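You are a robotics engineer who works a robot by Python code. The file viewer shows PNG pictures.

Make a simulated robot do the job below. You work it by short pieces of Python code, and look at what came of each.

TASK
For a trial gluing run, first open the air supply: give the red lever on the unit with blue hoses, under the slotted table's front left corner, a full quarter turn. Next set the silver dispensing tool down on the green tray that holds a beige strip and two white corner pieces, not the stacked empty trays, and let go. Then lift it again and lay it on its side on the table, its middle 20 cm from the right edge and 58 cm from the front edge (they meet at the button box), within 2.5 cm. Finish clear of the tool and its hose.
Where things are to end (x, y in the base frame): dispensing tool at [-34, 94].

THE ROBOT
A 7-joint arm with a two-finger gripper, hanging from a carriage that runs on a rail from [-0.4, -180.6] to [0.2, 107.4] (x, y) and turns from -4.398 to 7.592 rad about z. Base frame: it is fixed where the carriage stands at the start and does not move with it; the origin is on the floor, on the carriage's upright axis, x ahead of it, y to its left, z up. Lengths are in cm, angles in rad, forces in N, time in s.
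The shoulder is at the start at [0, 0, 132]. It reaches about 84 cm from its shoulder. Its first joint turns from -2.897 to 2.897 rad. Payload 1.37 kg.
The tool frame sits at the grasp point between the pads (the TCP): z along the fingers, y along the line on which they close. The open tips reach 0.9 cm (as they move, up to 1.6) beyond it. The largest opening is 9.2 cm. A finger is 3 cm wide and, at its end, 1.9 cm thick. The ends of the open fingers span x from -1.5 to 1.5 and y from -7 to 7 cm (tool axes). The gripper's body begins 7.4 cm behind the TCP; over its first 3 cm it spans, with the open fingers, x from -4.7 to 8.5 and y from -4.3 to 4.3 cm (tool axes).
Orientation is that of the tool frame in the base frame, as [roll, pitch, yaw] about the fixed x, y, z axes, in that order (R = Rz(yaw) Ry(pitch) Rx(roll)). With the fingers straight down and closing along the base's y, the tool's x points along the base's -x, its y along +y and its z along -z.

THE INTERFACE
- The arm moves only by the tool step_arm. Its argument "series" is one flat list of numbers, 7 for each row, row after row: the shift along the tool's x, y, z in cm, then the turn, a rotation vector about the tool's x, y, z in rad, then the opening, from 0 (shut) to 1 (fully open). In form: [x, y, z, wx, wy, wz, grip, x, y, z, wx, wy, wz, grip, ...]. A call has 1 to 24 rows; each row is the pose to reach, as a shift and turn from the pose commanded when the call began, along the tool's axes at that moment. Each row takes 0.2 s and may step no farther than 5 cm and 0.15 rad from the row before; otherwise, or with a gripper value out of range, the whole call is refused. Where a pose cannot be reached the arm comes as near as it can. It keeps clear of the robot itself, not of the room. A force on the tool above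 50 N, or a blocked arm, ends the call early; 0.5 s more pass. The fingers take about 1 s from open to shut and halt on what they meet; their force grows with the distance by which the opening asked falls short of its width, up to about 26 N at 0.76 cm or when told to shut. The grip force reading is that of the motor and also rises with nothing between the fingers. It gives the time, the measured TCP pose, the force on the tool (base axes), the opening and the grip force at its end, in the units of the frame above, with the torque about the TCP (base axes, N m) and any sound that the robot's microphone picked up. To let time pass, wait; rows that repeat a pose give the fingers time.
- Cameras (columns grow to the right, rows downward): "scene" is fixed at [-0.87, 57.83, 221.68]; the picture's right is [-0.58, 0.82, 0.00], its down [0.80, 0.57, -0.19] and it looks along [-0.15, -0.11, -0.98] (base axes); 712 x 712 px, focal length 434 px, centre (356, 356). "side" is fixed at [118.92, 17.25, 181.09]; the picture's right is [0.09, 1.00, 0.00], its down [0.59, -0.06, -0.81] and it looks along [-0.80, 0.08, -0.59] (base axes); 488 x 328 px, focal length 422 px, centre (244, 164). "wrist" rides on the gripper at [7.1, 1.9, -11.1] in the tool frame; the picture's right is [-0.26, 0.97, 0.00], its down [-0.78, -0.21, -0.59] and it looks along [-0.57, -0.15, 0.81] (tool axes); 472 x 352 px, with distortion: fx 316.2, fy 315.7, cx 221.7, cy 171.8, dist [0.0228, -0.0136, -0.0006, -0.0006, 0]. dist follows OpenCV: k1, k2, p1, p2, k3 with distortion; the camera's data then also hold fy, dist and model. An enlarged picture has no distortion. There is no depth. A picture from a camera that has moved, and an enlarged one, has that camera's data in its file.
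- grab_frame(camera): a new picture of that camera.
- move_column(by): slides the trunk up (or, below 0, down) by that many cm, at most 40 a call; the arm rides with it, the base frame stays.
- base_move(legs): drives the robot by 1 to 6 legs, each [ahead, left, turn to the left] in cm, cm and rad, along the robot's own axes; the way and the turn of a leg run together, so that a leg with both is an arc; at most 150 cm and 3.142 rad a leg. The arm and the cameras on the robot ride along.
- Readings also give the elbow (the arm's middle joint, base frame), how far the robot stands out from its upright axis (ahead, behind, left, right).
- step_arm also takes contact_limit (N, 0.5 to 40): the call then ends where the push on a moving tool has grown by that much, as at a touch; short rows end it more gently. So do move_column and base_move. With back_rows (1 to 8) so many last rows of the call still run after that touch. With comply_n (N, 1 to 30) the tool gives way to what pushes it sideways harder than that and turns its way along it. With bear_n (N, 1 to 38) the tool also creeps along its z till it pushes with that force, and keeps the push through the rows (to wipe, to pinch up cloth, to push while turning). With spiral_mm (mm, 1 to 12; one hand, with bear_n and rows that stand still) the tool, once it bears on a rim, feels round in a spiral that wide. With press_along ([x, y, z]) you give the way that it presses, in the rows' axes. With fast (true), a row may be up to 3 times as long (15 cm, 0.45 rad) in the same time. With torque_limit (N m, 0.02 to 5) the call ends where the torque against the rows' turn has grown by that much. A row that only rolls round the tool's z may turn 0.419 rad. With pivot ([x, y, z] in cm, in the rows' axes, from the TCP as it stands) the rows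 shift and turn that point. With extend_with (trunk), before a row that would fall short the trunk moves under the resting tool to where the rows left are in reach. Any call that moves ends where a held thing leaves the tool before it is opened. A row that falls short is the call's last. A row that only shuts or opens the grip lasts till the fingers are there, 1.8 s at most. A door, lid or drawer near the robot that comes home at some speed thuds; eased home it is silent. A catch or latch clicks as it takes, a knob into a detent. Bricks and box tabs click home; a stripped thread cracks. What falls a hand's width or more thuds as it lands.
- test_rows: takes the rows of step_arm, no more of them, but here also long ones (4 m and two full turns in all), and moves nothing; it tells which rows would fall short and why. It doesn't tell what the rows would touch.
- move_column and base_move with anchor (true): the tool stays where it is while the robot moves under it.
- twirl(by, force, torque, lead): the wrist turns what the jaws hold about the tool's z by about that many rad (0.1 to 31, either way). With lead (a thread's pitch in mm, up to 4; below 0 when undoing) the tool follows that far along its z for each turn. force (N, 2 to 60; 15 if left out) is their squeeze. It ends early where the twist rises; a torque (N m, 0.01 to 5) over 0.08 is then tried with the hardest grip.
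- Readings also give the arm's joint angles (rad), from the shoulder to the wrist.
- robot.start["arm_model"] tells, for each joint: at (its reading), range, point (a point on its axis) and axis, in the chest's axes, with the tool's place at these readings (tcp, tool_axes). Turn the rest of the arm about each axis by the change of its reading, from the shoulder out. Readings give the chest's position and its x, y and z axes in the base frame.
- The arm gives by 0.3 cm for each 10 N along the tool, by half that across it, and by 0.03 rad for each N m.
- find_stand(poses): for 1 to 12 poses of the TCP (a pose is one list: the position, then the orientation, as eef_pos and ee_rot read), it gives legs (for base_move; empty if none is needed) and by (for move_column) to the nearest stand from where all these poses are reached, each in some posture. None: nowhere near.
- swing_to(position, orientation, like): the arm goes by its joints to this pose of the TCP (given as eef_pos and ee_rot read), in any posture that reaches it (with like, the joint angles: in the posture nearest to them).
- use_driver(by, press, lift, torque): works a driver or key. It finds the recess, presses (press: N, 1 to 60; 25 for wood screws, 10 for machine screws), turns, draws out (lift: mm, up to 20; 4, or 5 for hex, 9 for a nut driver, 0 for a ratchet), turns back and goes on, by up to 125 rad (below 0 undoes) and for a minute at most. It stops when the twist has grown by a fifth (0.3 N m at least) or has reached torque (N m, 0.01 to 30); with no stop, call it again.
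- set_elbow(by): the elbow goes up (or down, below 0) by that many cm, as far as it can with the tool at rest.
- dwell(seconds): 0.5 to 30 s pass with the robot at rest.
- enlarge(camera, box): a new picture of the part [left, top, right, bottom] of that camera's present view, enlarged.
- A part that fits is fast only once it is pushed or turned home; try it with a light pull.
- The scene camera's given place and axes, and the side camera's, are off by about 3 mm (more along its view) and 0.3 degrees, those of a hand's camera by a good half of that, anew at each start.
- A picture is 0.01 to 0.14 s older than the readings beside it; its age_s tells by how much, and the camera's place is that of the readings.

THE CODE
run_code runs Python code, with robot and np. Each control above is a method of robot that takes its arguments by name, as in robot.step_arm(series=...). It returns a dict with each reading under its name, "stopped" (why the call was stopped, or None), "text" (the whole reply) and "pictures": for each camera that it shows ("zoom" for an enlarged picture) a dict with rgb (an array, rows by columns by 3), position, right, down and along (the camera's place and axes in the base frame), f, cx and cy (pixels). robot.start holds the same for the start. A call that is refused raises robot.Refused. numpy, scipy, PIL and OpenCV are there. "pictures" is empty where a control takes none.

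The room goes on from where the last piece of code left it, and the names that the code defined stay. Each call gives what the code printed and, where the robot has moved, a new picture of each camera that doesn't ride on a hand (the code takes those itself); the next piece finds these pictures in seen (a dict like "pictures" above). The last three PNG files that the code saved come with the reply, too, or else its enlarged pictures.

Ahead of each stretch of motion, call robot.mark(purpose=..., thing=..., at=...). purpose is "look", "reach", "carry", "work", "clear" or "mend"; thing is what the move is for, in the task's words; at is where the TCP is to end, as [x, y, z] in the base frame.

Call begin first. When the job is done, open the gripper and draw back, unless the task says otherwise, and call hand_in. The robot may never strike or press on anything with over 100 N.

Request:
begin()

```text
The code runs in /workdir/runs/start0.
t: 0.0
eef_pos: [15.87, 32.93, 102.13]
ee_rot: [-3.141, 0.0, -3.138]
contact_force: [-0.1, -0.7, -0.3]
ft_torque: [-0.02, 0.02, -0.01]
width: 9.18
gripper_force: 0.0
joint angles: [-1.288, -0.503, 1.655, 0.859, 0.0, -2.011, 1.288]
elbow: [2.69, 7.62, 115.18]
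trunk travel left (down, up): [-35.9, 30.1]
robot x, y, heading: [-0.13, -0.22, 0.001]
stands out: [30.3, 9.4, 40.0, 14.9]
chest position: [-0.0, -0.01, 132.03]
chest axes: [[1.0, 0.0, 0.0], [0.0, 1.0, 0.0], [0.0, 0.0, 1.0]]
at 0 s; pictures: scene, side
```

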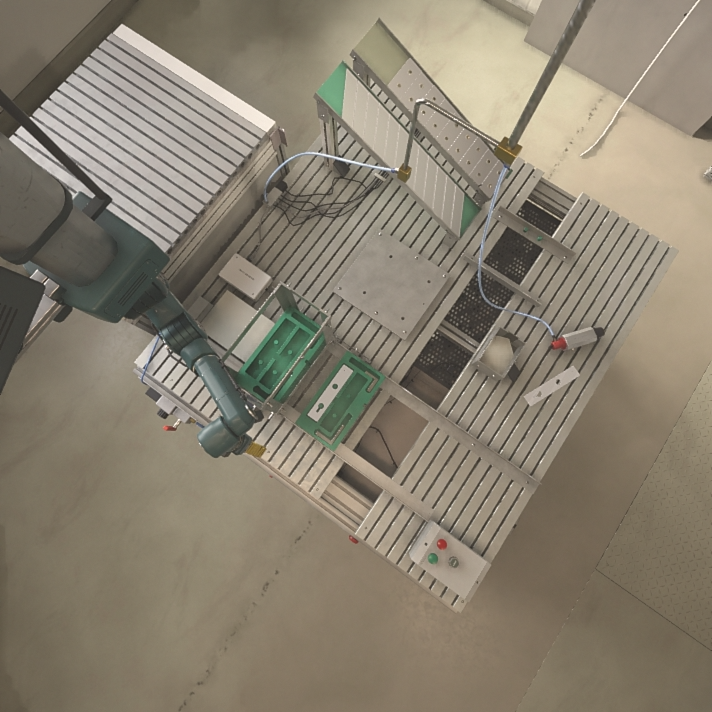

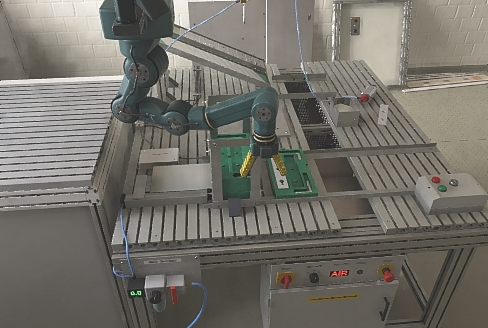

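```python
print(robot.start.keys())
print(robot.start['arm_model'])
print(robot.start['text'])
from PIL import Image
def sv(p,name,scale=1):
    im=Image.fromarray(np.asarray(p['rgb']).astype(np.uint8))
    if scale!=1: im=im.resize((int(im.width*scale),int(im.height*scale)),Image.LANCZOS)
    im.save(name)
def cd(p): return {k:(np.round(v,4).tolist() if not isinstance(v,str) else v) for k,v in p.items() if k!='rgb'}
Z={}
def zoom(cam,box,name):
    r=robot.enlarge(camera=cam,box=box); p=r['pictures']['zoom']; Z[name]=p; sv(p,name+'.png'); print(name,p['rgb'].shape,cd(p)); return p
zoom('side',[110,250,220,328],'a')
zoom('scene',[130,360,230,460],'b')
zoom('scene',[520,290,630,400],'c')
```

```text
dict_keys(['stopped', 'text', 't', 'eef_pos', 'ee_rot', 'contact_force', 'ft_torque', 'width', 'gripper_force', 'joint angles', 'elbow', 'trunk travel left (down, up)', 'robot x, y, heading', 'stands out', 'chest position', 'chest axes', 'pictures', 'arm_model'])
{'at': [-1.28753, -0.50196, 1.65405, 0.858, 0.0, -2.0101, 1.2877], 'range': [[-2.86234, 2.86234], [-1.15192, 2.16421], [-0.45379, 1.65806], [0.03491, 2.56563], [-2.86234, 2.86234], [-2.00713, 2.00713], [-3.00197, 3.00197]], 'point': [[0.0, 0.0, 9.83], [0.0, 0.0, 0.0], [-2.1, -7.2, -13.66], [2.28, 7.84, -16.8], [5.06, 17.37, -16.01], [15.86, 32.9, -7.59], [15.86, 32.89, -14.59]], 'axis': [[0.0, 0.0, -1.0], [0.9602, -0.2794, 0.0], [0.9602, -0.2794, 0.0], [0.9602, -0.2794, 0.0], [0.2529, 0.869, 0.4252], [0.9602, -0.2794, 0.0], [0.0, 0.0, -1.0]], 'slides': [False, False, False, False, False, False, False], 'tcp': [15.86, 32.89, -29.88], 'tool_axes': [[-1.0, 0.0001, 0.0], [0.0001, 1.0, 0.0], [0.0, 0.0, -1.0]]}
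t: 0.0
eef_pos: [15.87, 32.93, 102.13]
ee_rot: [-3.141, 0.0, -3.138]
contact_force: [-0.1, -0.7, -0.3]
ft_torque: [-0.02, 0.02, -0.01]
width: 9.18
gripper_force: 0.0
joint angles: [-1.288, -0.503, 1.655, 0.859, 0.0, -2.011, 1.288]
elbow: [2.69, 7.62, 115.18]
trunk travel left (down, up): [-35.9, 30.1]
robot x, y, heading: [-0.13, -0.22, 0.001]
stands out: [30.3, 9.4, 40.0, 14.9]
chest position: [-0.0, -0.01, 132.03]
chest axes: [[1.0, 0.0, 0.0], [0.0, 1.0, 0.0], [0.0, 0.0, 1.0]]
a (328, 488, 3) {'position': [118.92, 17.25, 181.09], 'right': [0.0949, 0.9955, 0.0], 'down': [0.5861, -0.0559, -0.8083], 'along': [-0.8047, 0.0767, -0.5887], 'f': 1776.2, 'cx': 576.2, 'cy': -361.6, 'age_s': 0.102}
b (712, 712, 3) {'position': [-0.87, 57.83, 221.68], 'right': [-0.5763, 0.8172, 0.0], 'down': [0.8026, 0.566, -0.1881], 'along': [-0.1537, -0.1084, -0.9822], 'f': 3087.5, 'cx': 1609.1, 'cy': -28.5, 'age_s': 0.12}
c (712, 712, 3) {'position': [-0.87, 57.83, 221.68], 'right': [-0.5763, 0.8172, 0.0], 'down': [0.8026, 0.566, -0.1881], 'along': [-0.1537, -0.1084, -0.9822], 'f': 2806.8, 'cx': -1061.5, 'cy': 427.2, 'age_s': 0.12}
at 0 s; pictures: a.png, b.png, c.png
```

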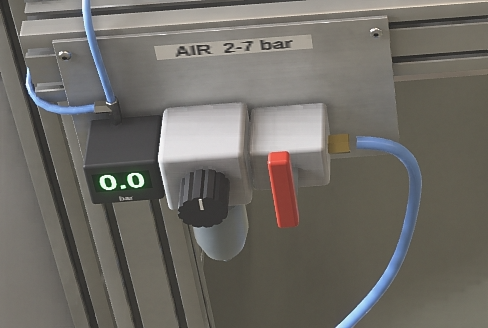

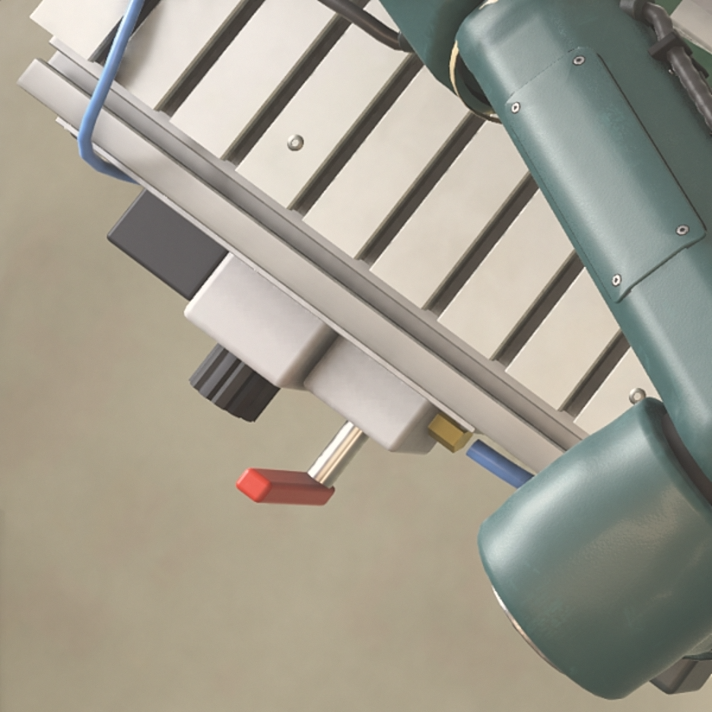

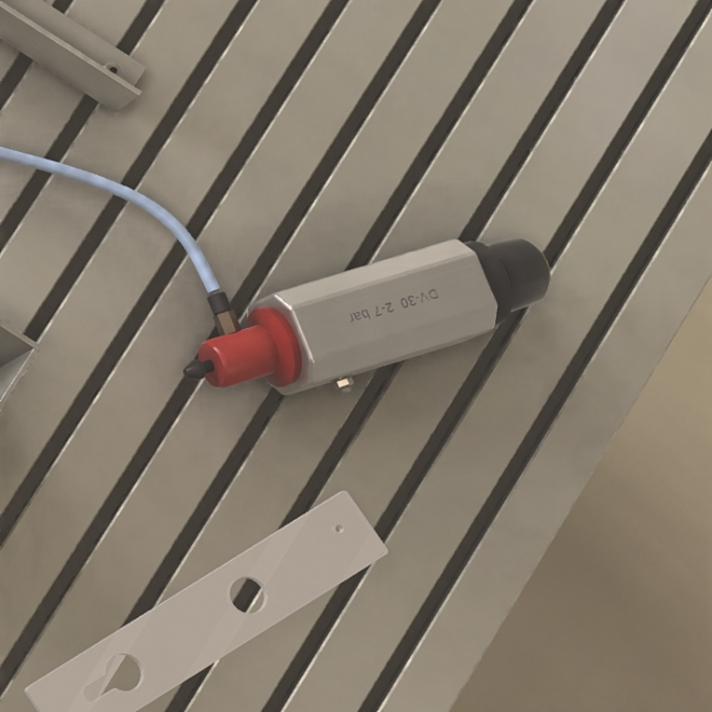

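```python
zoom('scene',[280,335,400,455],'a')
zoom('side',[330,75,412,130],'b')
r=robot.grab_frame(camera='wrist'); p=r['pictures']['wrist']; W0=p; sv(p,'c.png',2); print(cd(p))
```

```text
a (712, 712, 3) {'position': [-0.87, 57.83, 221.68], 'right': [-0.5763, 0.8172, 0.0], 'down': [0.8026, 0.566, -0.1881], 'along': [-0.1537, -0.1084, -0.9822], 'f': 2572.9, 'cx': 450.9, 'cy': 124.6, 'age_s': 0.12}
b (328, 488, 3) {'position': [118.92, 17.25, 181.09], 'right': [0.0949, 0.9955, 0.0], 'down': [0.5861, -0.0559, -0.8083], 'along': [-0.8047, 0.0767, -0.5887], 'f': 2513.7, 'cx': -511.8, 'cy': 530.0, 'age_s': 0.102}
{'position': [8.76, 34.85, 113.22], 'right': [0.263, 0.9649, 0.0009], 'down': [0.7788, -0.2128, 0.5899], 'along': [0.5694, -0.1544, -0.8075], 'f': 316.2, 'cx': 221.7, 'cy': 171.8, 'fy': 315.7, 'dist': [0.0228, -0.0136, -0.0006, -0.0006, 0.0], 'model': 'radial', 'age_s': 0.117}
at 0 s; pictures: a.png, b.png, c.png
```

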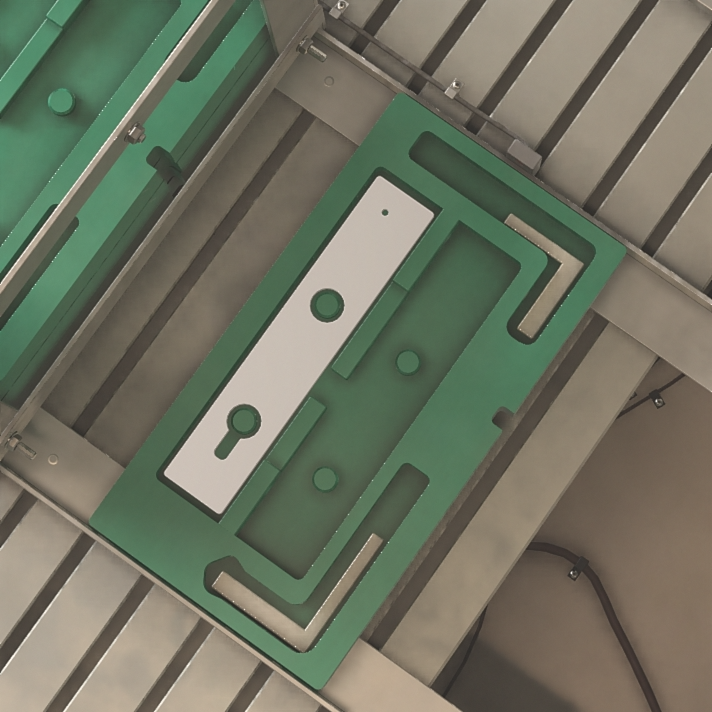

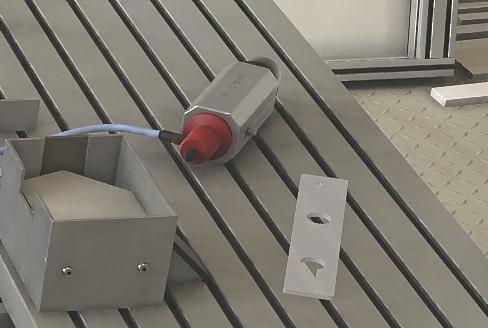

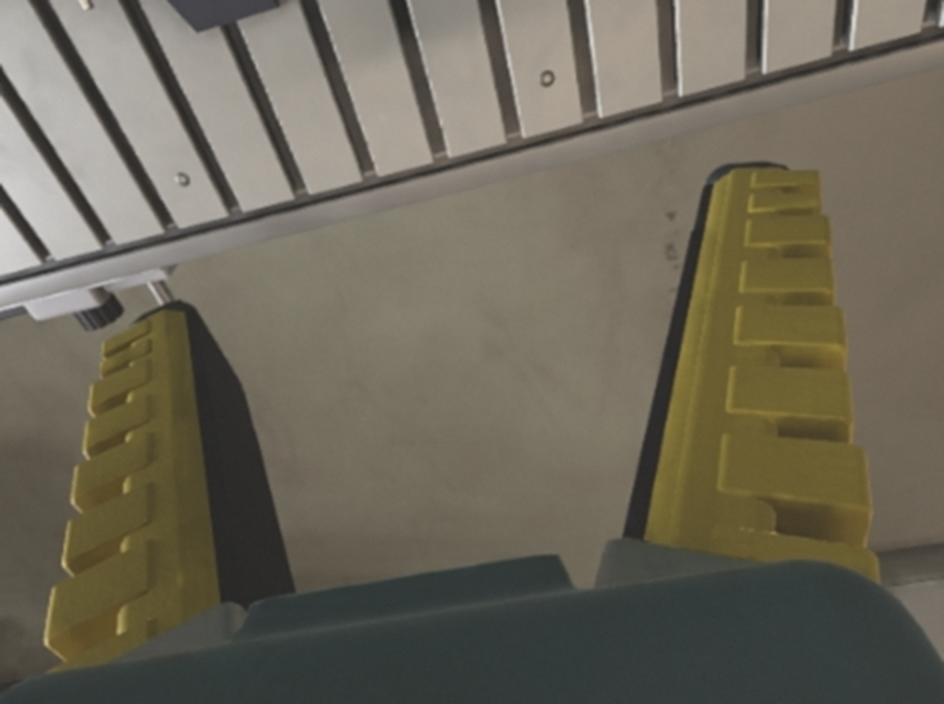

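```python
zoom('scene',[380,60,680,360],'d')
zoom('side',[210,130,330,210],'e')
r=robot.grab_frame(camera='side'); p=r['pictures']['side']; S0=p; sv(p,'f.png',2.5); print(cd(p))
```

```text
d (712, 712, 3) {'position': [-0.87, 57.83, 221.68], 'right': [-0.5763, 0.8172, 0.0], 'down': [0.8026, 0.566, -0.1881], 'along': [-0.1537, -0.1084, -0.9822], 'f': 1029.2, 'cx': -57.0, 'cy': 702.5, 'age_s': 0.12}
e (328, 488, 3) {'position': [118.92, 17.25, 181.09], 'right': [0.0949, 0.9955, 0.0], 'down': [0.5861, -0.0559, -0.8083], 'along': [-0.8047, 0.0767, -0.5887], 'f': 1717.7, 'cx': 138.3, 'cy': 139.6, 'age_s': 0.102}
{'position': [118.92, 17.25, 181.09], 'right': [0.0949, 0.9955, 0.0], 'down': [0.5861, -0.0559, -0.8083], 'along': [-0.8047, 0.0767, -0.5887], 'f': 422.4, 'cx': 244.0, 'cy': 164.0, 'age_s': 0.102}
at 0 s; pictures: d.png, e.png, f.png
```

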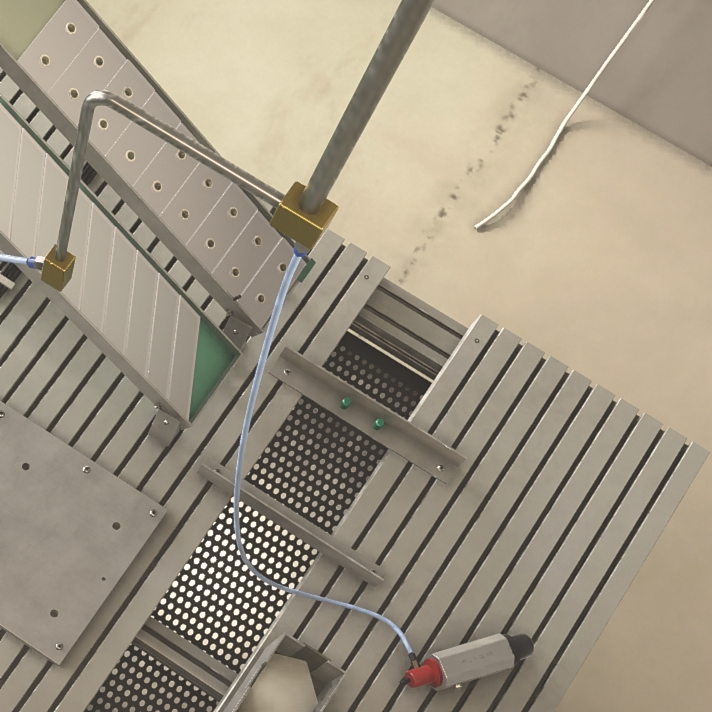

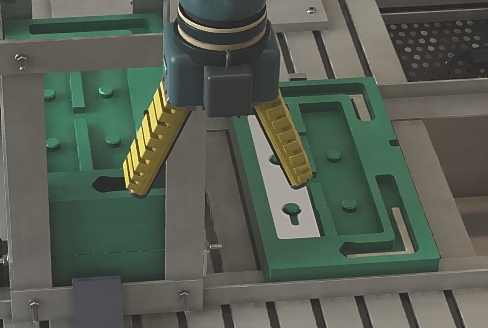

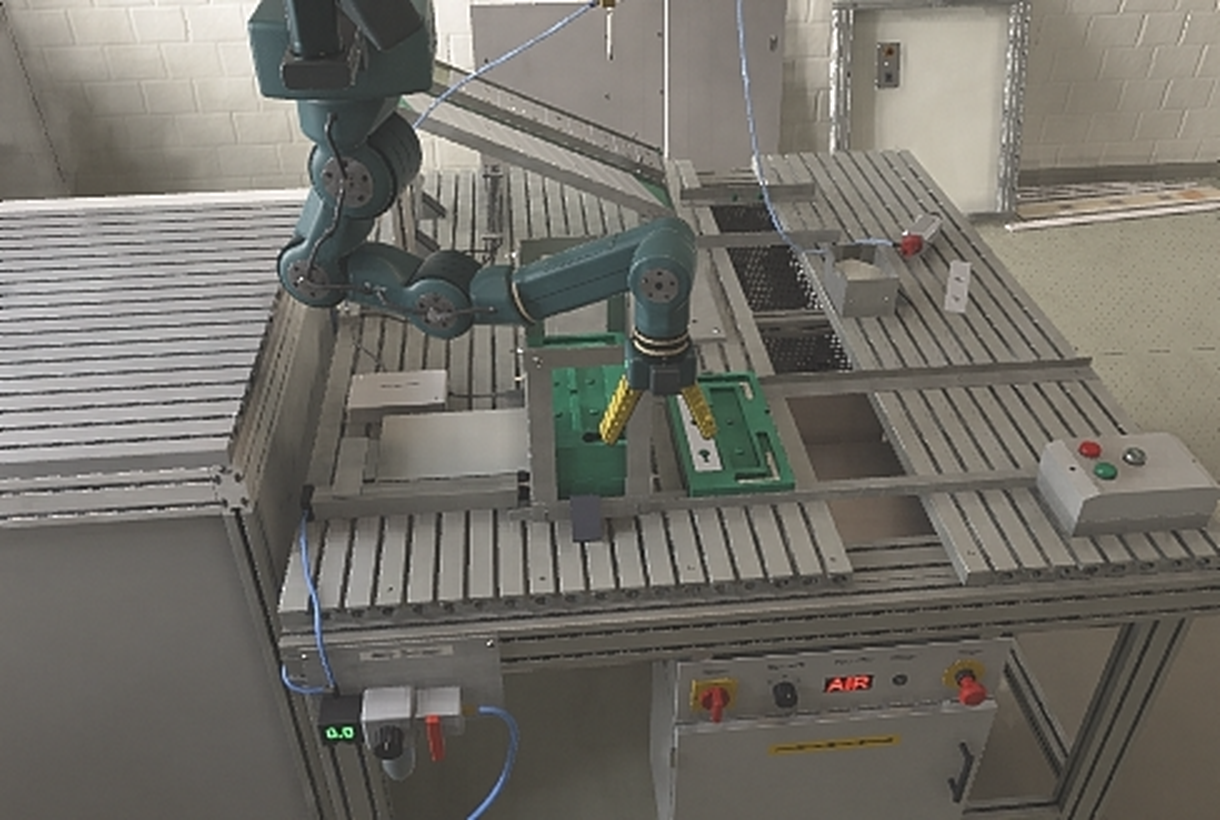

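```python
import cv2
from scipy.spatial.transform import Rotation as Rot
def ray(p,uv):
    fy=p.get('fy',p['f'])
    if 'dist' in p:
        K=np.array([[p['f'],0,p['cx']],[0,fy,p['cy']],[0,0,1.]])
        x,y=cv2.undistortPoints(np.array([[uv]],float),K,np.array(p['dist'],float))[0,0]
    else: x=(uv[0]-p['cx'])/p['f']; y=(uv[1]-p['cy'])/fy
    d=np.array(p['along'])+x*np.array(p['right'])+y*np.array(p['down'])
    return np.array(p['position'],float),d/np.linalg.norm(d)
def tri(*obs):
    A=np.zeros((3,3));b=np.zeros(3);L=[]
    for p,uv in obs:
        o,d=ray(p,uv);M=np.eye(3)-np.outer(d,d);A+=M;b+=M@o;L.append((o,M))
    X=np.linalg.solve(A,b)
    return X.round(2),[round(float(np.linalg.norm(M@(X-o))),2) for o,M in L]
def onp(p,uv,val,ax=2):
    o,d=ray(p,uv);return (o+d*(val-o[ax])/d[ax]).round(2)
def proj(p,X):
    v=np.array(X,float)-np.array(p['position']);z=v@np.array(p['along']);x=v@np.array(p['right'])/z;y=v@np.array(p['down'])/z
    if 'dist' in p:
        k1,k2,p1,p2,k3=p['dist'];r2=x*x+y*y;s=1+k1*r2+k2*r2*r2
        x,y=x*s+2*p1*x*y+p2*(r2+2*x*x),y*s+p1*(r2+2*y*y)+2*p2*x*y
    return np.array([p['cx']+p['f']*x,p['cy']+p.get('fy',p['f'])*y]).round(1)
Ztray_sc=Z['a'];Ztool_sd=Z['b'];Ztool_sc=Z['c'];Ztray_sd=Z['e']
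SC0=robot.start['pictures']['scene'];SD0=robot.start['pictures']['side']
zoom('side',[150,270,210,310],'a');zoom('scene',[152,398,202,448],'b')
sv(Z['a'],'a.png',2)
Zlev_sd=Z['a'];Zlev_sc=Z['b']
print('tip',tri((Ztool_sc,(186,373)),(Ztool_sd,(187,158))))
print('screw',tri((Ztool_sc,(346,386)),(Ztool_sd,(254,133))))
print('strip',tri((Ztool_sc,(339,528)),(Ztool_sd,(319,185))))
print('tray corners',tri((Ztray_sc,(625,254)),(Ztray_sd,(372,78))),tri((Ztray_sc,(320,688)),(Ztray_sd,(440,258))),tri((Ztray_sc,(91,523)),(Ztray_sd,(269,268))))
print('pegs',tri((Ztray_sc,(408,361)),(Ztray_sd,(334,154))),tri((Ztray_sc,(325,479)),(Ztray_sd,(349,204))),tri((Ztray_sc,(243,421)),(Ztray_sd,(291,208))))
```

```text
a (328, 488, 3) {'position': [118.92, 17.25, 181.09], 'right': [0.0949, 0.9955, 0.0], 'down': [0.5861, -0.0559, -0.8083], 'along': [-0.8047, 0.0767, -0.5887], 'f': 3435.4, 'cx': 764.5, 'cy': -860.8, 'age_s': 0.102}
b (712, 712, 3) {'position': [-0.87, 57.83, 221.68], 'right': [-0.5763, 0.8172, 0.0], 'down': [0.8026, 0.566, -0.1881], 'along': [-0.1537, -0.1084, -0.9822], 'f': 6175.0, 'cx': 2905.0, 'cy': -598.1, 'age_s': 0.12}
tip (array([-60.85,  92.32,  83.62]), [0.09, 0.09])
screw (array([-64.93,  99.36,  83.49]), [0.19, 0.19])
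strip (array([-59.34, 103.37,  81.35]), [0.18, 0.18])
tray corners (array([-22.02,  54.4 ,  84.03]), [0.01, 0.01]) (array([ 6.1 , 54.47, 83.89]), [0.15, 0.15]) (array([ 6.1 , 39.44, 83.93]), [0.01, 0.01])
pegs (array([-10.57,  48.26,  83.4 ]), [0.12, 0.12]) (array([-2.9 , 48.24, 83.32]), [0.08, 0.08]) (array([-2.87, 42.85, 83.28]), [0.08, 0.08])
at 0 s; pictures: b.png, a.png
```

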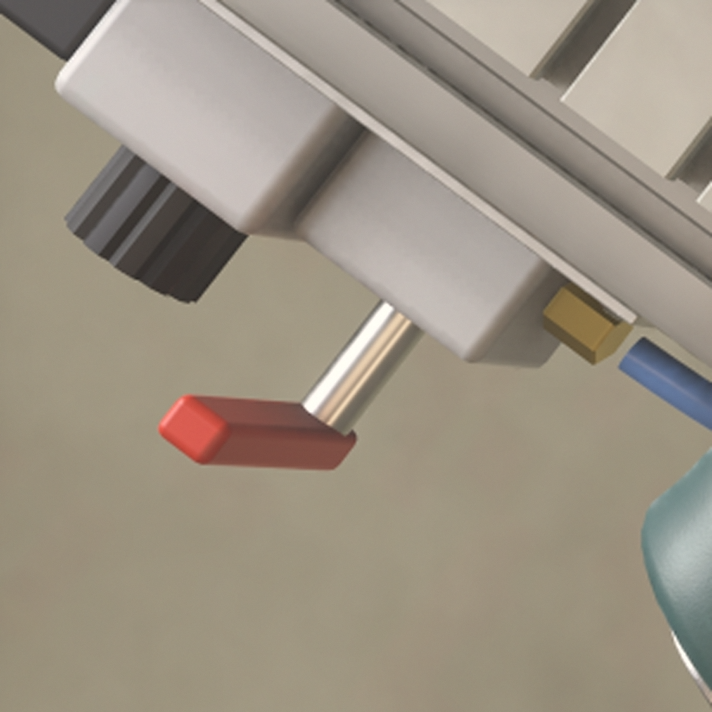

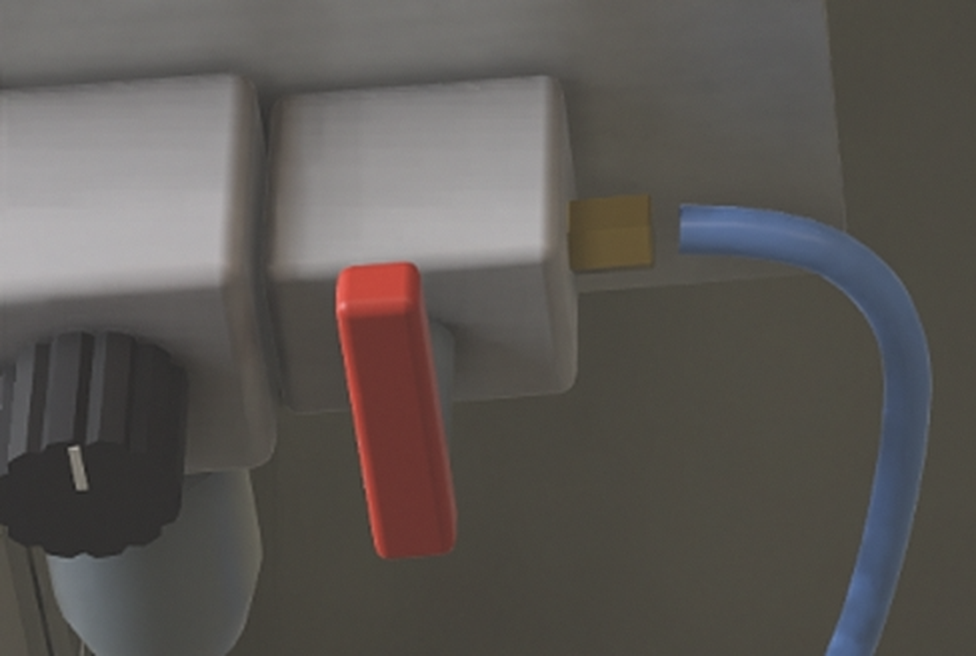

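```python
h=lambda u,v:(u/2,v/2)
A,B=Zlev_sc,Zlev_sd
print('top centre',tri((A,(193,428)),(B,h(378,285))))
print('top front right',tri((A,(204,463)),(B,h(414,306))))
print('top front left',tri((A,(160,430)),(B,h(338,308))))
print('top back right',tri((A,(229,428)),(B,h(416,263))))
print('bottom front right',tri((A,(337,469)),(B,h(452,555))))
print('box top front right',tri((A,(470,360)),(B,h(556,254))))
print('box top front left',tri((A,(298,232)),(B,h(270,272))))
print('box bot front right',tri((A,(545,367)),(B,h(572,391))))
print('reg top front right',tri((A,(246,232)),(B,h(236,278))))
print('hose start',tri((A,(630,354)),(B,h(682,229))))
for y in [9.8,10,10.2,10.4]:
  print(y,'shaft at lever',onp(A,(324,418),y,1),'at box',onp(A,(403,314),y,1))
```

```text
top centre (array([33.4 ,  3.09, 72.58]), [0.17, 0.17])
top front right (array([33.9 ,  3.79, 72.5 ]), [0.16, 0.16])
top front left (array([33.88,  2.41, 72.57]), [0.11, 0.11])
top back right (array([32.92,  3.78, 72.54]), [0.18, 0.18])
bottom front right (array([33.9 ,  3.8 , 64.75]), [0.16, 0.16])
box top front right (array([29.28,  5.95, 67.92]), [0.23, 0.23])
box top front left (array([29.28,  0.38, 67.98]), [0.11, 0.11])
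box bot front right (array([29.2 ,  5.98, 63.38]), [0.14, 0.14])
reg top front right (array([29.89, -0.28, 68.71]), [0.22, 0.22])
hose start (array([27.27,  8.36, 65.83]), [0.18, 0.18])
9.8 shaft at lever [28.64  9.8  85.31] at box [25.9   9.8  85.38]
10 shaft at lever [28.52 10.   85.88] at box [25.79 10.   85.95]
10.2 shaft at lever [28.4  10.2  86.45] at box [25.68 10.2  86.52]
10.4 shaft at lever [28.27 10.4  87.01] at box [25.56 10.4  87.09]
at 0 s; pictures: none, as the robot has not moved
```

```python
for y in [3.0,3.15,3.3]:
  print(y,'shaft at lever',onp(A,(324,418),y,1),'at box',onp(A,(403,314),y,1))
print(onp(A,(324,418),32.9,0),onp(A,(403,314),29.3,0))
print(proj(A,[32.9,3.12,65.7]),proj(A,[29.3,3.12,65.7]),proj(A,[33.4,3.1,72.58]))
print('table corners z=81',[onp(SC0,u,81) for u in [(460,612),(678,251),(135,369)]])
print('goal px',proj(SC0,[-34,94,81]),proj(SD0,[-34,94,81]))
zoom('scene',[440,300,620,480],'a')
zoom('side',[262,250,412,328],'b'); sv(Z['b'],'b.png',2)
zoom('side',[200,0,400,134],'c'); sv(Z['c'],'c.png',2)
```

```text
3.0 shaft at lever [32.82  3.   66.  ] at box [29.69  3.   66.09]
3.15 shaft at lever [32.73  3.15 66.43] at box [29.6   3.15 66.51]
3.3 shaft at lever [32.63  3.3  66.85] at box [29.52  3.3  66.94]
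[32.9   2.87 65.63] [29.3   3.7  68.06]
[331.  423.9] [423.1 304.7] [198.7 433.4]
table corners z=81 [array([ 22.54, 112.1 ,  81.  ]), array([-117.43,  112.11,   81.  ]), array([ 22.5 , -14.51,  81.  ])]
goal px [507.4 419.3] [383.2 134.7]
a (712, 712, 3) {'position': [-0.87, 57.83, 221.68], 'right': [-0.5763, 0.8172, 0.0], 'down': [0.8026, 0.566, -0.1881], 'along': [-0.1537, -0.1084, -0.9822], 'f': 1715.3, 'cx': -332.3, 'cy': 221.5, 'age_s': 0.12}
b (328, 488, 3) {'position': [118.92, 17.25, 181.09], 'right': [0.0949, 0.9955, 0.0], 'down': [0.5861, -0.0559, -0.8083], 'along': [-0.8047, 0.0767, -0.5887], 'f': 1374.1, 'cx': -58.6, 'cy': -205.5, 'age_s': 0.102}
c (328, 488, 3) {'position': [118.92, 17.25, 181.09], 'right': [0.0949, 0.9955, 0.0], 'down': [0.5861, -0.0559, -0.8083], 'along': [-0.8047, 0.0767, -0.5887], 'f': 1030.6, 'cx': 107.4, 'cy': 400.2, 'age_s': 0.102}
at 0 s; pictures: a.png, b.png, c.png
```

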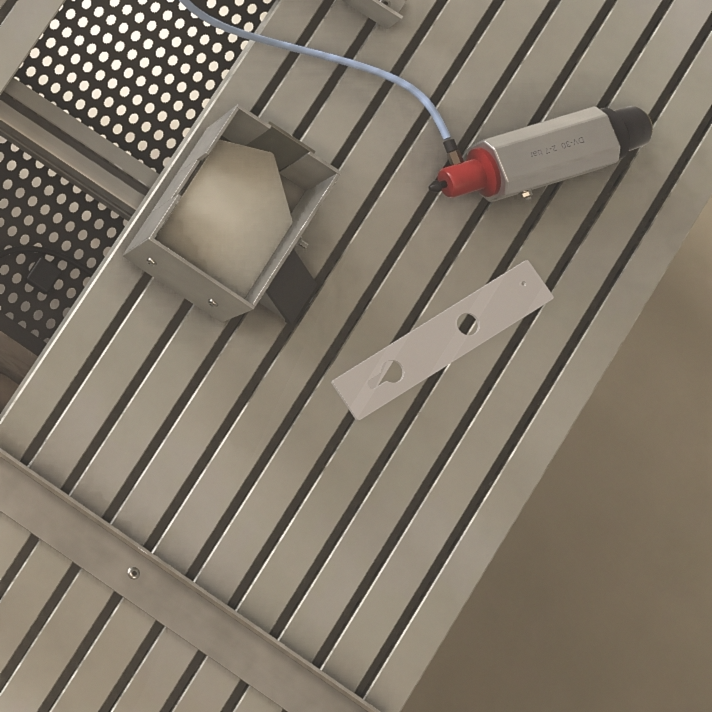

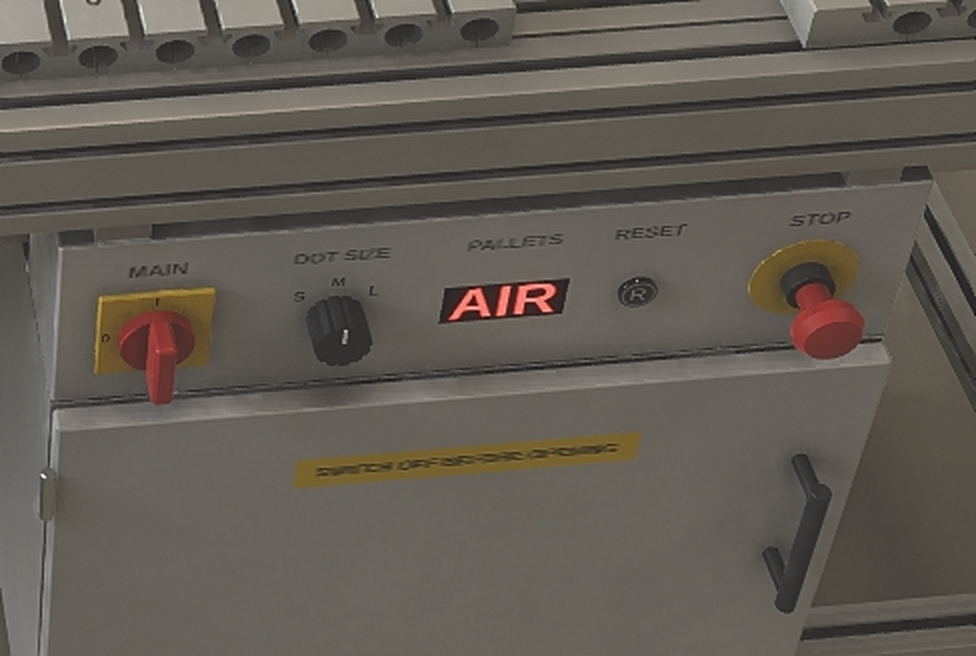

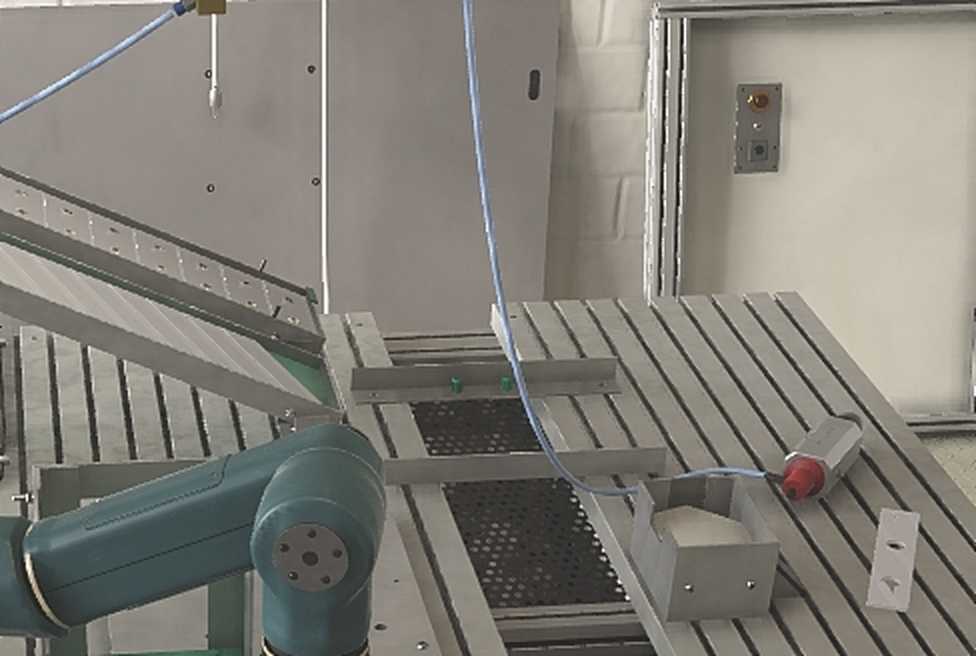

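```python
Zgoal_sc=Z['a'];Zhose_sd=Z['c'];Zover_sc=Z['d']
zoom('side',[124,270,194,317],'a'); sv(Z['a'],'a.png',2); Zk_sd=Z['a']
zoom('side',[345,80,390,110],'b'); sv(Z['b'],'b.png',2); Zt_sd=Z['b']
zoom('scene',[545,305,611,371],'c'); Zt_sc=Z['c']
print('knob front edge',onp(A,(66,220),65.7),onp(A,(196,301),65.7))
```

```text
a (328, 488, 3) {'position': [118.92, 17.25, 181.09], 'right': [0.0949, 0.9955, 0.0], 'down': [0.5861, -0.0559, -0.8083], 'along': [-0.8047, 0.0767, -0.5887], 'f': 2944.6, 'cx': 836.6, 'cy': -738.8, 'age_s': 0.102}
b (328, 488, 3) {'position': [118.92, 17.25, 181.09], 'right': [0.0949, 0.9955, 0.0], 'down': [0.5861, -0.0559, -0.8083], 'along': [-0.8047, 0.0767, -0.5887], 'f': 4580.5, 'cx': -1095.3, 'cy': 912.3, 'age_s': 0.102}
c (712, 712, 3) {'position': [-0.87, 57.83, 221.68], 'right': [-0.5763, 0.8172, 0.0], 'down': [0.8026, 0.566, -0.1881], 'along': [-0.1537, -0.1084, -0.9822], 'f': 4678.1, 'cx': -2038.9, 'cy': 550.2, 'age_s': 0.12}
knob front edge [32.83 -5.53 65.7 ] [32.5  -1.57 65.7 ]
at 0 s; pictures: a.png, b.png, c.png
```

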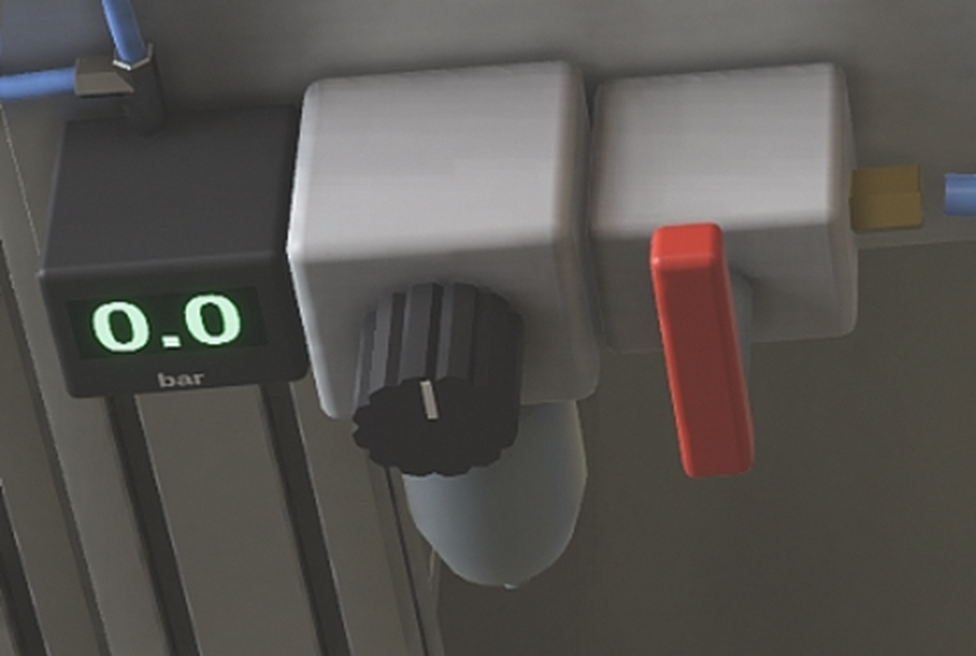

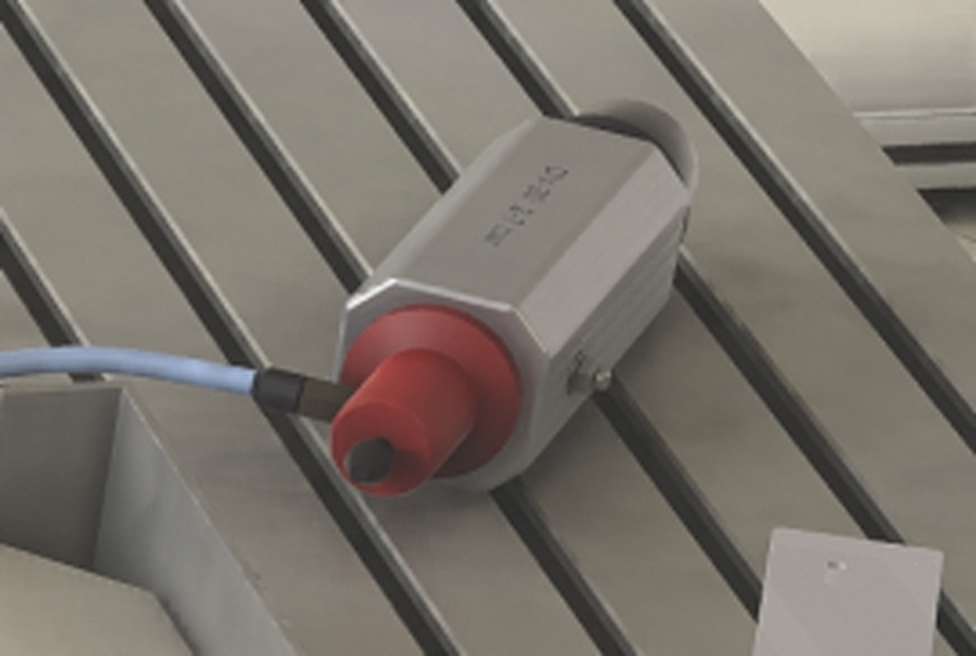

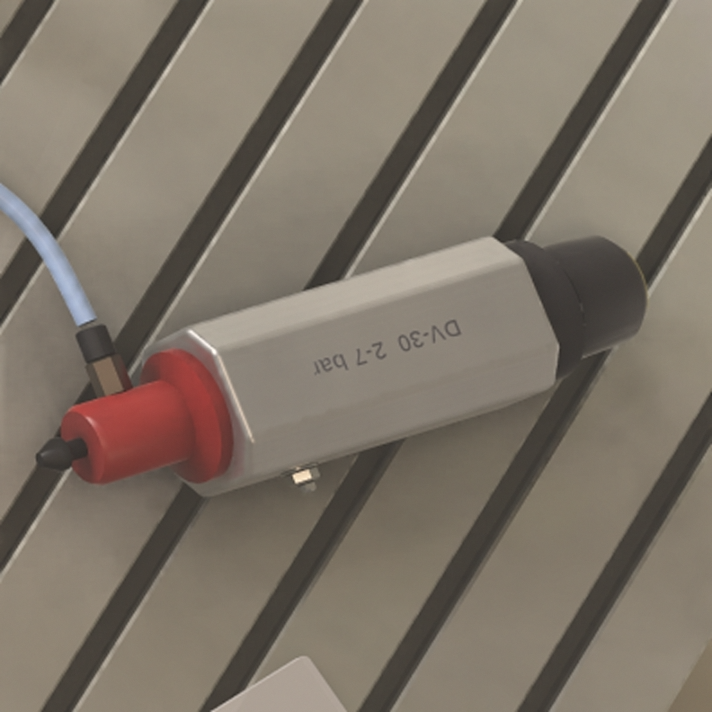

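```python
zoom('scene',[400,500,520,620],'d'); Zc_sc=Z['d']
zoom('side',[380,165,488,245],'e'); sv(Z['e'],'e.png',2); Zc_sd=Z['e']
zoom('scene',[110,220,350,460],'f'); Zf_sc=Z['f']
```

```text
d (712, 712, 3) {'position': [-0.87, 57.83, 221.68], 'right': [-0.5763, 0.8172, 0.0], 'down': [0.8026, 0.566, -0.1881], 'along': [-0.1537, -0.1084, -0.9822], 'f': 2572.9, 'cx': -261.1, 'cy': -854.4, 'age_s': 0.12}
e (328, 488, 3) {'position': [118.92, 17.25, 181.09], 'right': [0.0949, 0.9955, 0.0], 'down': [0.5861, -0.0559, -0.8083], 'along': [-0.8047, 0.0767, -0.5887], 'f': 1731.8, 'cx': -512.4, 'cy': -4.1, 'age_s': 0.102}
f (712, 712, 3) {'position': [-0.87, 57.83, 221.68], 'right': [-0.5763, 0.8172, 0.0], 'down': [0.8026, 0.566, -0.1881], 'along': [-0.1537, -0.1084, -0.9822], 'f': 1286.5, 'cx': 729.8, 'cy': 403.5, 'age_s': 0.12}
at 0 s; pictures: d.png, e.png, f.png
```

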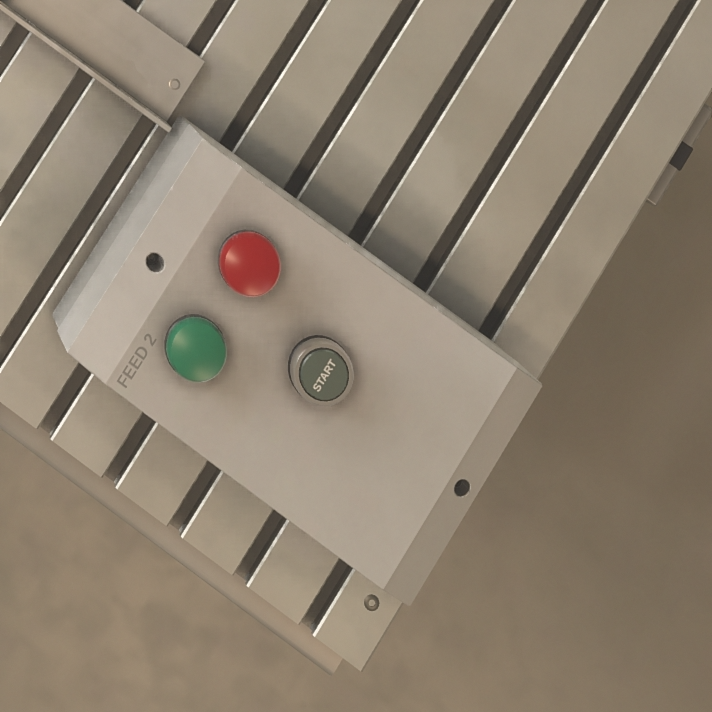

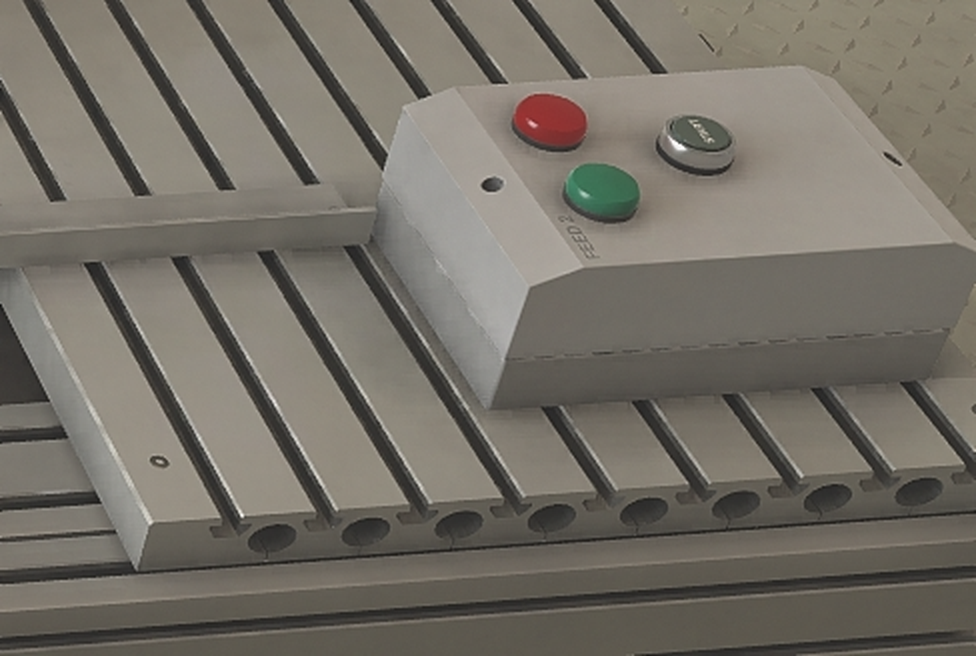

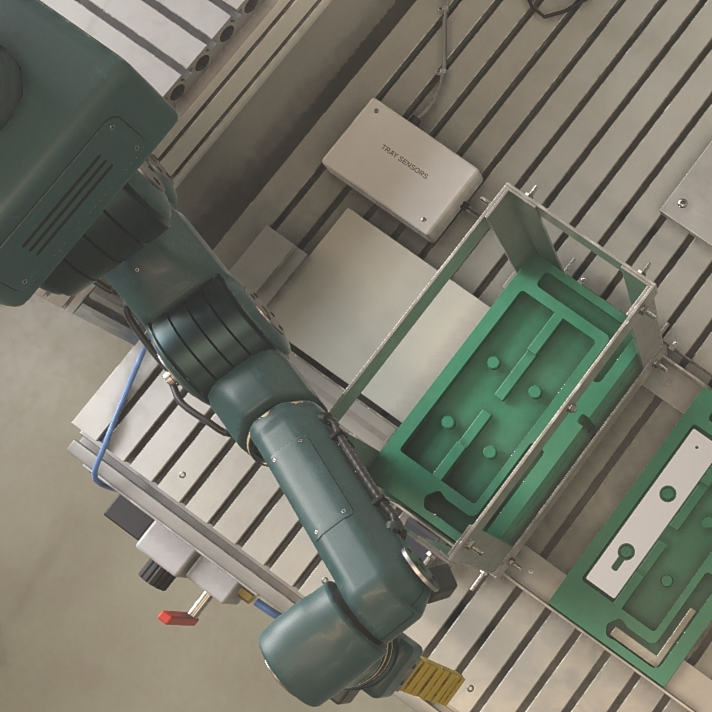

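```python
print('knob face centre',tri((A,(131,260)),(Zk_sd,h(435,427))))
print('knob L/R', onp(Zk_sd,h(352,430),32.7,0), onp(Zk_sd,h(518,425),32.7,0),'top',onp(Zk_sd,h(428,380),32.7,0))
print('tool tip',tri((Zt_sc,(38,458)),(Zt_sd,h(358,470))))
tl=[tri((Zt_sc,a),(Zt_sd,h(*b))) for a,b in [((190,329),(392,281)),((218,354),(512,308)),((495,237),(543,116)),((523,260),(655,143)),((253,442),(548,358))]]
for t in tl: print('body',t)
print('button',tri((Zc_sc,(249,263)),(Zc_sd,h(551,118))),'hole',tri((Zc_sc,(154,262)),(Zc_sd,h(492,185))))
for z in [80.5,81,81.5]: print('corner',z,onp(Zc_sc,(361,670),z),onp(Zc_sc,(712,88),z),onp(Zc_sc,(37,428),z), onp(Zc_sd,h(152,521),z))
print('frame',onp(Zc_sc,(333,674),78))
print('stack frame top', tri((Zf_sc,(655,286)),(SD0,(622/2.5,240/2.5))), tri((Zf_sc,(508,184)),(SD0,(521/2.5,241/2.5))))
print('left table', tri((SC0,(276,122)),(SD0,(310/2.5,190/2.5))))
print('small brass', tri((Zover_sc,(56,280)),(Zhose_sd,h(211,10))))
print('gray box', tri((Zgoal_sc,(251,311)),(Zhose_sd,h(778,543))), tri((Zgoal_sc,(152,238)),(Zhose_sd,h(677,547))), tri((Zgoal_sc,(340,171)),(Zhose_sd,h(738,478))), tri((Zgoal_sc,(238,104)),(Zhose_sd,h(640,479))))
print('strip',[onp(Zgoal_sc,u,81.3) for u in [(332,382),(358,420),(553,296),(527,260)]])
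print('rail',[onp(Zgoal_sc,u,83) for u in [(0,448),(372,710)]])
print('hose low',tri((Zover_sc,(262,578)),(Zhose_sd,h(575,484))))
```

```text
knob face centre (array([32.67, -3.36, 65.74]), [0.17, 0.17])
knob L/R [32.7  -5.08 65.81] [32.7  -1.33 65.51] top [32.7  -3.15 67.41]
tool tip (array([-60.85,  92.3 ,  83.59]), [0.15, 0.15])
body (array([-65.76,  93.87,  85.83]), [0.59, 0.59])
body (array([-65.61,  95.89,  85.18]), [1.41, 1.41])
body (array([-73.32,  99.91,  86.09]), [0.67, 0.67])
body (array([-73.33, 101.93,  85.33]), [1.46, 1.46])
body (array([-64.59,  97.51,  84.27]), [0.52, 0.52])
button (array([ 9.23, 95.22, 89.49]), [0.19, 0.19]) hole (array([11.93, 91.71, 88.27]), [0.15, 0.15])
corner 80.5 [ 22.69 112.63  80.5 ] [-11.3  112.63  80.5 ] [22.69 93.05 80.5 ] [22.47 74.65 80.5 ]
corner 81 [ 22.6  112.44  81.  ] [-11.27 112.44  81.  ] [22.61 92.92 81.  ] [22.95 74.36 81.  ]
corner 81.5 [ 22.52 112.25  81.5 ] [-11.23 112.24  81.5 ] [22.52 92.8  81.5 ] [23.43 74.08 81.5 ]
frame [ 24.09 112.54  78.  ]
stack frame top (array([-23.75,  33.02, 108.1 ]), [0.37, 0.37]) (array([-23.44,  17.21, 109.11]), [0.34, 0.34])
left table (array([-67.89, -20.88,  98.8 ]), [0.06, 0.06])
small brass (array([-53.66,  33.49, 134.32]), [0.11, 0.11])
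gray box (array([-42.06,  84.46,  88.93]), [0.0, 0.0]) (array([-42.57,  75.13,  88.73]), [0.04, 0.04]) (array([-55.75,  84.68,  88.56]), [0.26, 0.26]) (array([-55.62,  75.01,  88.98]), [0.14, 0.14])
strip [array([-43.24,  94.48,  81.3 ]), array([-41.8 ,  97.82,  81.3 ]), array([-59.88, 105.73,  81.3 ]), array([-61.27, 102.47,  81.3 ])]
rail [array([-22.82,  75.  ,  83.  ]), array([-22.53, 109.82,  83.  ])]
hose low (array([-61.31,  69.51,  85.94]), [0.92, 0.92])
at 0 s; pictures: none, as the robot has not moved
```

```python
for z in [80,80.7,81.5]:
    print(z,'scene',[onp(Zf_sc,u,z) for u in [(182,474.5),(325,579),(471,689)]],'wrist',[onp(W0,h(*u),z) for u in [(182,180),(547,78)]])
zoom('wrist',[0,60,160,180],'a'); sv(Z['a'],'a.png',2); Wz1=Z['a']
zoom('wrist',[190,0,430,180],'b'); sv(Z['b'],'b.png',2); Wz2=Z['b']
zoom('side',[140,150,300,257],'c'); sv(Z['c'],'c.png',2); Zs_sd=Z['c']
```

```text
80 scene [array([18.54, -2.85, 80.  ]), array([18.41, 17.3 , 80.  ]), array([18.55, 37.46, 80.  ])] wrist [array([17.78, 17.68, 80.  ]), array([17.78, 37.76, 80.  ])]
80.7 scene [array([18.44, -2.55, 80.7 ]), array([18.31, 17.5 , 80.7 ]), array([18.45, 37.56, 80.7 ])] wrist [array([17.59, 18.04, 80.7 ]), array([17.59, 37.69, 80.7 ])]
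81.5 scene [array([18.34, -2.21, 81.5 ]), array([18.2 , 17.73, 81.5 ]), array([18.34, 37.68, 81.5 ])] wrist [array([17.38, 18.45, 81.5 ]), array([17.37, 37.62, 81.5 ])]
a (351, 472, 3) {'position': [8.76, 34.85, 113.22], 'right': [0.263, 0.9649, 0.0009], 'down': [0.7788, -0.2128, 0.5899], 'along': [0.5694, -0.1544, -0.8075], 'f': 926.8, 'cx': 647.9, 'cy': 326.6, 'age_s': 0.117}
b (351, 472, 3) {'position': [8.76, 34.85, 113.22], 'right': [0.263, 0.9649, 0.0009], 'down': [0.7788, -0.2128, 0.5899], 'along': [0.5694, -0.1544, -0.8075], 'f': 619.3, 'cx': 64.2, 'cy': 334.6, 'age_s': 0.117}
c (328, 488, 3) {'position': [118.92, 17.25, 181.09], 'right': [0.0949, 0.9955, 0.0], 'down': [0.5861, -0.0559, -0.8083], 'along': [-0.8047, 0.0767, -0.5887], 'f': 1288.3, 'cx': 317.2, 'cy': 43.5, 'age_s': 0.102}
at 0 s; pictures: a.png, b.png, c.png
```

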